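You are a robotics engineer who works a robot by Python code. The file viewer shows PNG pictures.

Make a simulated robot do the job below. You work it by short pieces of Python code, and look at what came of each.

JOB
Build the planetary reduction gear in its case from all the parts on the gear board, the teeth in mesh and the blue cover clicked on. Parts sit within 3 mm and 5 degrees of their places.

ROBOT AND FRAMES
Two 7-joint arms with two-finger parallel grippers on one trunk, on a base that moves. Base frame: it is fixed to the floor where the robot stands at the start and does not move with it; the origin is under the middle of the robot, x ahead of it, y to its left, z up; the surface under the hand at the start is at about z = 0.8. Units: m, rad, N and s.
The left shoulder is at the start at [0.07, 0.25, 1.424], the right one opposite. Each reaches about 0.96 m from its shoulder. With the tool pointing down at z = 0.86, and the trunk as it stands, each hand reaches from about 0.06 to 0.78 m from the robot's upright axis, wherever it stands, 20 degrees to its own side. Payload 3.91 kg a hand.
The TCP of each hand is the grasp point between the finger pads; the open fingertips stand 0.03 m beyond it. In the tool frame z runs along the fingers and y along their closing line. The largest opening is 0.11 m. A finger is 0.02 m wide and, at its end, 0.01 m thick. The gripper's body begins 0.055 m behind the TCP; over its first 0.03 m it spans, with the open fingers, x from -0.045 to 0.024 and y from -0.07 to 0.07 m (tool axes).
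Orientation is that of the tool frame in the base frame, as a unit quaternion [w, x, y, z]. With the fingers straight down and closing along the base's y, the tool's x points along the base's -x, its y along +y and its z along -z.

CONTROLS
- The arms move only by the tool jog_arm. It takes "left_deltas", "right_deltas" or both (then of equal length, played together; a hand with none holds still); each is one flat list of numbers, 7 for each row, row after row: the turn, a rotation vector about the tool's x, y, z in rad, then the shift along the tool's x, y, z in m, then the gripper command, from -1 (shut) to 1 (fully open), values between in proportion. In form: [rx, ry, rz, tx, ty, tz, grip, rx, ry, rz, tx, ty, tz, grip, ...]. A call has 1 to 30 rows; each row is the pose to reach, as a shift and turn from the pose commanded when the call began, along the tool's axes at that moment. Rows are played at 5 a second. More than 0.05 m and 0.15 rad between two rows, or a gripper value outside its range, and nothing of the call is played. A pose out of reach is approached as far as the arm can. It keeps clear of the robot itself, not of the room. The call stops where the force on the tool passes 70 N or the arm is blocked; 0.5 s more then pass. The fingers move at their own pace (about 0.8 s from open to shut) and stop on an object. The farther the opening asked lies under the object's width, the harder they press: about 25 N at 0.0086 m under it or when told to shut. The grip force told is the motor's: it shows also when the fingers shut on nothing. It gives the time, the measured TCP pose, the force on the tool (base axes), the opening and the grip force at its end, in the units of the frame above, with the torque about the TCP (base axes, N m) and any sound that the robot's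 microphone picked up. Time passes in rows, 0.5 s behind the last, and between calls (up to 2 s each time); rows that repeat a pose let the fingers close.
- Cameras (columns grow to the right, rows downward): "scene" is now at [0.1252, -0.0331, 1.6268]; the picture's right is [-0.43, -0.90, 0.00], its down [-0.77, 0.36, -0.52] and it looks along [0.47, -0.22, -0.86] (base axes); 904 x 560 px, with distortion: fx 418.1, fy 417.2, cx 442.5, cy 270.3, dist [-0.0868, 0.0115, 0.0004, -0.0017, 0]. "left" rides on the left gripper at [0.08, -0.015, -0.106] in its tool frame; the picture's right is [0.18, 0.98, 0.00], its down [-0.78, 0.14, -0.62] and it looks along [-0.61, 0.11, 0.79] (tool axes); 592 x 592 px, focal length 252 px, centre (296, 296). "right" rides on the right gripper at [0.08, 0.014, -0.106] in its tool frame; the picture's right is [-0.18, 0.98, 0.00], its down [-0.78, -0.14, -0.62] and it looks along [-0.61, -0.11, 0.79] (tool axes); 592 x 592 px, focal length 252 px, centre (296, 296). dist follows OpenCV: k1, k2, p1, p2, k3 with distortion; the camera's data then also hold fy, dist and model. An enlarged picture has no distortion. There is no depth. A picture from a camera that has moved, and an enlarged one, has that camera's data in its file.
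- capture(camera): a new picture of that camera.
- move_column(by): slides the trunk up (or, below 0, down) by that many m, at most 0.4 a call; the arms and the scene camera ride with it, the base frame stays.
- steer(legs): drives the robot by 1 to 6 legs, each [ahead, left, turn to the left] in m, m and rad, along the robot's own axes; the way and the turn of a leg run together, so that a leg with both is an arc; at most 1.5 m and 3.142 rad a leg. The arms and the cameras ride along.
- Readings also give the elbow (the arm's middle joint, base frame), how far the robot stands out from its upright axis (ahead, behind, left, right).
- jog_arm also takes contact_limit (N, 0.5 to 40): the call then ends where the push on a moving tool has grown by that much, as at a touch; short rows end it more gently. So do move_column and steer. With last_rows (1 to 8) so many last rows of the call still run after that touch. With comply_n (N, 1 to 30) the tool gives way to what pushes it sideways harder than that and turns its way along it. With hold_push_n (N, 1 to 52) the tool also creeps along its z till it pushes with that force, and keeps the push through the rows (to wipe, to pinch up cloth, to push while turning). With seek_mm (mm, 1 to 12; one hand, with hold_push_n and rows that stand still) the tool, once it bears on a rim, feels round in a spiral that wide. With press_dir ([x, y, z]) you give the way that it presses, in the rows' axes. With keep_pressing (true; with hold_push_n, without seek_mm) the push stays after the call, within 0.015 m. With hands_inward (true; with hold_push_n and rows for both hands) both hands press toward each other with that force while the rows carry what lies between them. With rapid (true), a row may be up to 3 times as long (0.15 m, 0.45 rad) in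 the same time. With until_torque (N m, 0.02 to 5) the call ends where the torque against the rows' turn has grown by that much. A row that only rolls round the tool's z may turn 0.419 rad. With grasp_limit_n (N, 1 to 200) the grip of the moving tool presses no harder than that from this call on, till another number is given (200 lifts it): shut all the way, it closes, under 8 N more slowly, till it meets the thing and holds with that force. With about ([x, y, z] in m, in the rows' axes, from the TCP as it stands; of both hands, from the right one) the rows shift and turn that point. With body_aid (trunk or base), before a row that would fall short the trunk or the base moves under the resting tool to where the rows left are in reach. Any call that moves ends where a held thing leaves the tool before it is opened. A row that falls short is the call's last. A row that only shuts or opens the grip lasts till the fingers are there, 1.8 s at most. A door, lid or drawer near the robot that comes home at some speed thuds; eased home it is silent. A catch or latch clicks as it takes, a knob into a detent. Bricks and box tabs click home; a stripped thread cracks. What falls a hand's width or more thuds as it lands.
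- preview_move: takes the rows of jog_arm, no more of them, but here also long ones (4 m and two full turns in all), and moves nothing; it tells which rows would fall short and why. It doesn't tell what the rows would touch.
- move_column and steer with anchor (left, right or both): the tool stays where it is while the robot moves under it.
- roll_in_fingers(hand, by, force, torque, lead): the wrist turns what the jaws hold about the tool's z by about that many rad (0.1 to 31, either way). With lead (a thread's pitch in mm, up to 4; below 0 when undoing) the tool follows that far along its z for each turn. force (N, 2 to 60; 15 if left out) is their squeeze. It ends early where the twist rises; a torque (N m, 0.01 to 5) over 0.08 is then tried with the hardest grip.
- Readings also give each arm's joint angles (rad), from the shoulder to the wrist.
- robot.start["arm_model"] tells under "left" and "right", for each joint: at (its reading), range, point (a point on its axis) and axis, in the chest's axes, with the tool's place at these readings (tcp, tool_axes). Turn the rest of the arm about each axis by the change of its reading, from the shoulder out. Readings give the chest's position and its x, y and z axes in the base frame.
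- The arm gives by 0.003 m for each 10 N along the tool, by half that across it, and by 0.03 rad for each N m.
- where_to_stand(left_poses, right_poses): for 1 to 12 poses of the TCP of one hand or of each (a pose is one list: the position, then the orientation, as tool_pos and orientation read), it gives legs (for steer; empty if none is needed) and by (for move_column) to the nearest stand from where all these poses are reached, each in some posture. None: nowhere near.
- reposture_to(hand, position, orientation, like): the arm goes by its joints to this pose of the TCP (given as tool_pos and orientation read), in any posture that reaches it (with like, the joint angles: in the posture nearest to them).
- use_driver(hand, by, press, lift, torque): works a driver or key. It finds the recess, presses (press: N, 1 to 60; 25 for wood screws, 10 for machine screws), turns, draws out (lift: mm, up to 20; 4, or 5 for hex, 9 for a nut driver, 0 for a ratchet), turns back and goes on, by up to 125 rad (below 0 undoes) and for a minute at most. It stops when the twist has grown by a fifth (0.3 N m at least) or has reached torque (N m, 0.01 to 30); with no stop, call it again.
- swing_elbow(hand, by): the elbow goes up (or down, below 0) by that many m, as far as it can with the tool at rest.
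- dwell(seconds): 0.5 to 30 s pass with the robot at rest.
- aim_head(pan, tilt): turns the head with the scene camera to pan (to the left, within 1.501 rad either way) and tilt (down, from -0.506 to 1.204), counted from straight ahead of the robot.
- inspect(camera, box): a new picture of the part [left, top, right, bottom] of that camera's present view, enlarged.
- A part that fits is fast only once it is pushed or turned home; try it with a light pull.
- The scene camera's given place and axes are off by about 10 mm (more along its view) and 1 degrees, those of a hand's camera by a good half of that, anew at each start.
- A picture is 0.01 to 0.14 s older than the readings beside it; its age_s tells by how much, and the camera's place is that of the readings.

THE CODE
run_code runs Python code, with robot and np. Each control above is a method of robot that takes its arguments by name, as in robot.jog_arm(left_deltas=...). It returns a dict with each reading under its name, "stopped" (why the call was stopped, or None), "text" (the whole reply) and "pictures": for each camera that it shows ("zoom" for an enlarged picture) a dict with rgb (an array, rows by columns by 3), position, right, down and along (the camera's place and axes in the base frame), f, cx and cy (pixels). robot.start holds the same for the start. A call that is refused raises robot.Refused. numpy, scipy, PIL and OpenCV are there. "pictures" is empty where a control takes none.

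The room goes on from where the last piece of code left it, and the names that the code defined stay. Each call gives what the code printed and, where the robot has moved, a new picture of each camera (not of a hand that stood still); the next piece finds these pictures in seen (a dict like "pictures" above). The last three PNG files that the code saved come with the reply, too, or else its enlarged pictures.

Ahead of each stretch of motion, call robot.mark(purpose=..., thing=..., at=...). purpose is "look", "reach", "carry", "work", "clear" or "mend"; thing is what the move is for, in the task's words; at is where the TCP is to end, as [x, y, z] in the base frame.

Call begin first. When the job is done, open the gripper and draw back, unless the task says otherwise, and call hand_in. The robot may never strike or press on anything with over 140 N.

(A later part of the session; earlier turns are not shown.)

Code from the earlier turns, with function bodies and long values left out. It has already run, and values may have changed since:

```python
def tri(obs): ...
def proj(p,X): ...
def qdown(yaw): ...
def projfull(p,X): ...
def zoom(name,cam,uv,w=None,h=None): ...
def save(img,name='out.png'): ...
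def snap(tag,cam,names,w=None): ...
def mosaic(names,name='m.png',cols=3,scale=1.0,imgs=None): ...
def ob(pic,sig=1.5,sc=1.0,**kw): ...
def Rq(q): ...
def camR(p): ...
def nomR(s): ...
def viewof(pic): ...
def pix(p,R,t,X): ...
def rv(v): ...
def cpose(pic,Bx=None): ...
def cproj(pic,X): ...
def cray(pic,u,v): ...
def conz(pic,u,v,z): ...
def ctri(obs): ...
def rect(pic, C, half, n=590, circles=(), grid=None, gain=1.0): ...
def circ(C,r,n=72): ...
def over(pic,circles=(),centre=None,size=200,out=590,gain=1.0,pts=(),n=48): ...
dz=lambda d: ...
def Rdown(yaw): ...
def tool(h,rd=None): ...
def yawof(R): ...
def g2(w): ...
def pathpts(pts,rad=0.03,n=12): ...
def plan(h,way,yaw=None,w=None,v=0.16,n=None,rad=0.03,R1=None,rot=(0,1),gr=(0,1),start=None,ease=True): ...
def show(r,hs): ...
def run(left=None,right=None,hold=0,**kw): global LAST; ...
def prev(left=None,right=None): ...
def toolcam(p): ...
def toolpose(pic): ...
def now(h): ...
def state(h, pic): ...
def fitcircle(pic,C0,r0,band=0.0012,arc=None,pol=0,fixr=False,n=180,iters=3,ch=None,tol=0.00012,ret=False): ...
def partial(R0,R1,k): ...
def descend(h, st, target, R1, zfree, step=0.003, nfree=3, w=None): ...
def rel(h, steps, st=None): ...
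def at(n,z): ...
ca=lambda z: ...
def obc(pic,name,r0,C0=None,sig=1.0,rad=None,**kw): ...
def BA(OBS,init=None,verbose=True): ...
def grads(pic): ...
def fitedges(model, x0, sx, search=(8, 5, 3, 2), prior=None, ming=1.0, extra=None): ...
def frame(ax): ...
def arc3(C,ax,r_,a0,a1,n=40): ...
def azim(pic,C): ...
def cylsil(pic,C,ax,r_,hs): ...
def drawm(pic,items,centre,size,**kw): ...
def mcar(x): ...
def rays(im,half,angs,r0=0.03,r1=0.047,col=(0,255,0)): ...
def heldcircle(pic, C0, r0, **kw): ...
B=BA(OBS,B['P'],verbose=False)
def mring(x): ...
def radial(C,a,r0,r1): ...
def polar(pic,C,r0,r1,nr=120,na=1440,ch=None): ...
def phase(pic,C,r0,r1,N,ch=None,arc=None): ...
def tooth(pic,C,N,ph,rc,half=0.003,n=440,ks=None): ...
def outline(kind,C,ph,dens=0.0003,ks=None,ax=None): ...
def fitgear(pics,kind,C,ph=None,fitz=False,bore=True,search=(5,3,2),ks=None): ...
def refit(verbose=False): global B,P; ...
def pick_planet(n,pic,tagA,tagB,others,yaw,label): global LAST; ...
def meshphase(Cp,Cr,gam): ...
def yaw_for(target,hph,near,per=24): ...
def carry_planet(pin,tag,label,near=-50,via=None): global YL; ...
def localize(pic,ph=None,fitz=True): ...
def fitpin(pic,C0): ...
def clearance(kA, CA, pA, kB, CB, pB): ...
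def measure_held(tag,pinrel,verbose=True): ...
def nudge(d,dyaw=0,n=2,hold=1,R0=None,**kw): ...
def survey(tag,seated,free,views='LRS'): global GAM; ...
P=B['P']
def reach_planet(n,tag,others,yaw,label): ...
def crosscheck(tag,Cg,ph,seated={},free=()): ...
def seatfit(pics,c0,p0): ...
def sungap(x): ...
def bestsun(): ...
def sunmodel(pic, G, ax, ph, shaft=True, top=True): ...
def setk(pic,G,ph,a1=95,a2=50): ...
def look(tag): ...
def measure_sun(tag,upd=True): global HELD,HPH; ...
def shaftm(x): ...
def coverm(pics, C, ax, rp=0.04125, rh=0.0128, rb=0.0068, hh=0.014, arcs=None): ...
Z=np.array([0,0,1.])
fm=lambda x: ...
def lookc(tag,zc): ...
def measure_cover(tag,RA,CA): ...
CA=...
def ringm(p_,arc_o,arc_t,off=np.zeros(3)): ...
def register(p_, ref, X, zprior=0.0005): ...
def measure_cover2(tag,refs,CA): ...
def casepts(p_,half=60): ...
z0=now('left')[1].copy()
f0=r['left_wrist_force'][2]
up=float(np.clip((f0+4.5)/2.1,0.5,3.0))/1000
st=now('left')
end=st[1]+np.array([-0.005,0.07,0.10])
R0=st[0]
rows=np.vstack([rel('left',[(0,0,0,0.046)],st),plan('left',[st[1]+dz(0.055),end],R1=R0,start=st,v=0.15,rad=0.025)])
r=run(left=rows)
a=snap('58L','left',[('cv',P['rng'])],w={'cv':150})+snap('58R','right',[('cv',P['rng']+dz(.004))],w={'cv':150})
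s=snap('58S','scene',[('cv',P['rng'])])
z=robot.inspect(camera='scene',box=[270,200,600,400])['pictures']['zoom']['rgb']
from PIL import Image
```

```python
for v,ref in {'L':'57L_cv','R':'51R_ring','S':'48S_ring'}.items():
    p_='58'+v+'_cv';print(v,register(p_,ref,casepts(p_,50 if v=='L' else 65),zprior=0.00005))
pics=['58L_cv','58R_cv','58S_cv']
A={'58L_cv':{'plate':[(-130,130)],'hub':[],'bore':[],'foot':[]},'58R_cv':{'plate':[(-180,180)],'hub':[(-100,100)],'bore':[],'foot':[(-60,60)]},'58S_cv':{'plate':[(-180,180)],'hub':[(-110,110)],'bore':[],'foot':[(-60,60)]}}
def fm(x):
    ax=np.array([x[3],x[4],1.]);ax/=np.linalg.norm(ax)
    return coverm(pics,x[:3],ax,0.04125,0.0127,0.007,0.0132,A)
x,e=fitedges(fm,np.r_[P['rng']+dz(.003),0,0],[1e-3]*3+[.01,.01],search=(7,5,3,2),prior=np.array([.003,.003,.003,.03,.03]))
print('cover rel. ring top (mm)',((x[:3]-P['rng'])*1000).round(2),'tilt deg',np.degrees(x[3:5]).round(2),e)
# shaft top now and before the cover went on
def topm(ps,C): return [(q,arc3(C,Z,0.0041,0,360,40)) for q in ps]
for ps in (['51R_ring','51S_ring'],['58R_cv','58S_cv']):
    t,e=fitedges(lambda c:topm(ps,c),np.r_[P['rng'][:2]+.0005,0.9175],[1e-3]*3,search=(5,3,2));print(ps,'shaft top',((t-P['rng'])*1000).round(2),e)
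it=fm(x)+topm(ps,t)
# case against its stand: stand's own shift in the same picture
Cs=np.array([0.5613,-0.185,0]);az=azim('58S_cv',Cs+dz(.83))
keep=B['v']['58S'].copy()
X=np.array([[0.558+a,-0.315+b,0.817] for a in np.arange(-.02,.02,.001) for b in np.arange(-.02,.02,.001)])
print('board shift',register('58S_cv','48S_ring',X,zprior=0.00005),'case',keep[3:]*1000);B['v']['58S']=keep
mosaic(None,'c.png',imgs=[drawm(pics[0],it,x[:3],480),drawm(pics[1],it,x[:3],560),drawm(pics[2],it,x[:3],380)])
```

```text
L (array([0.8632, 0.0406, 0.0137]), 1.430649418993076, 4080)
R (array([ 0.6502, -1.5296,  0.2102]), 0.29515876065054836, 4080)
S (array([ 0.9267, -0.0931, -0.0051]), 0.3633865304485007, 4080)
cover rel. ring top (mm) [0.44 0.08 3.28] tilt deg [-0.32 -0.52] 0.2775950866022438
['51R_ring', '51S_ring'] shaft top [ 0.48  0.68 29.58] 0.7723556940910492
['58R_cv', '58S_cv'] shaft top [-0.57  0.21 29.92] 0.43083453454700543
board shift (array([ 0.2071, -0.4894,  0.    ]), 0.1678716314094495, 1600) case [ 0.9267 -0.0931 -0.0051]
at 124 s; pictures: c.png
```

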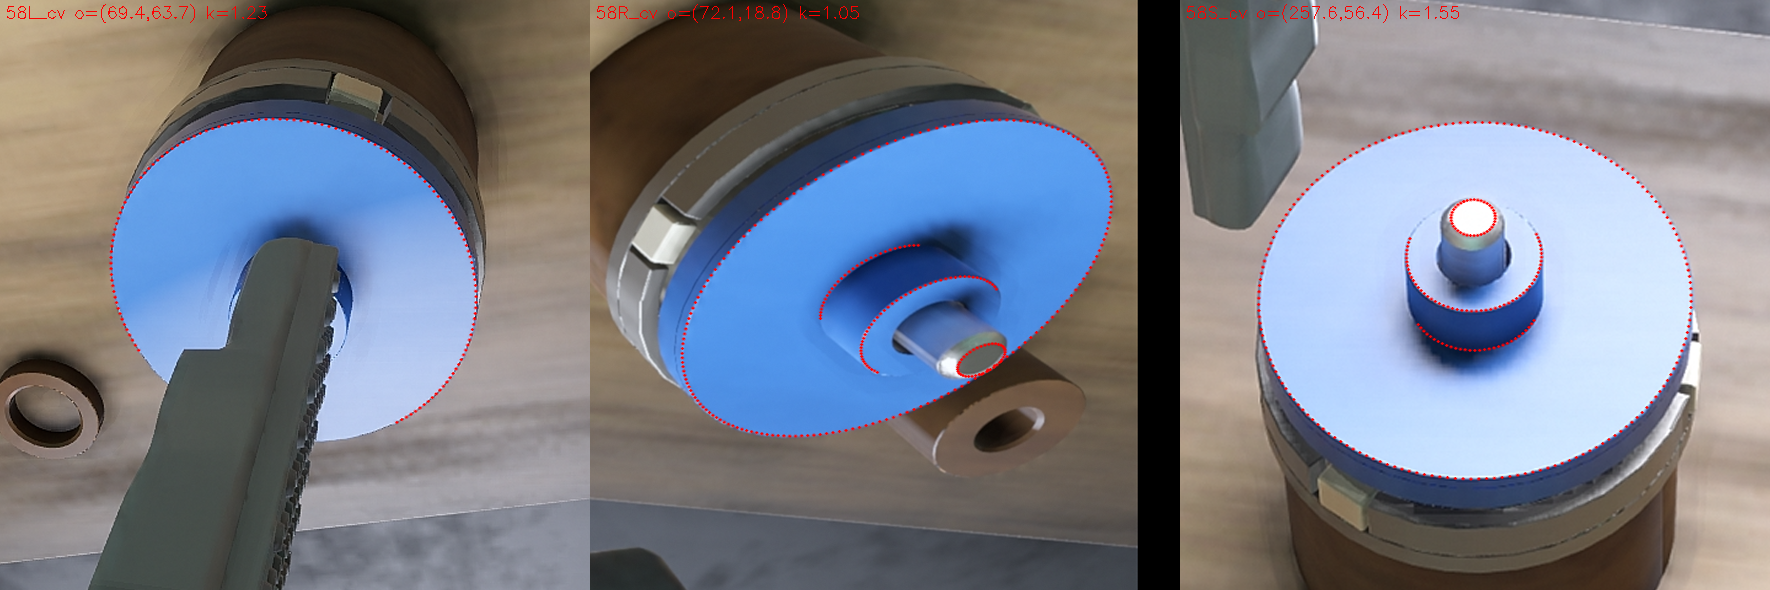

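Request:
hand_in()

```text
Handed in.
```

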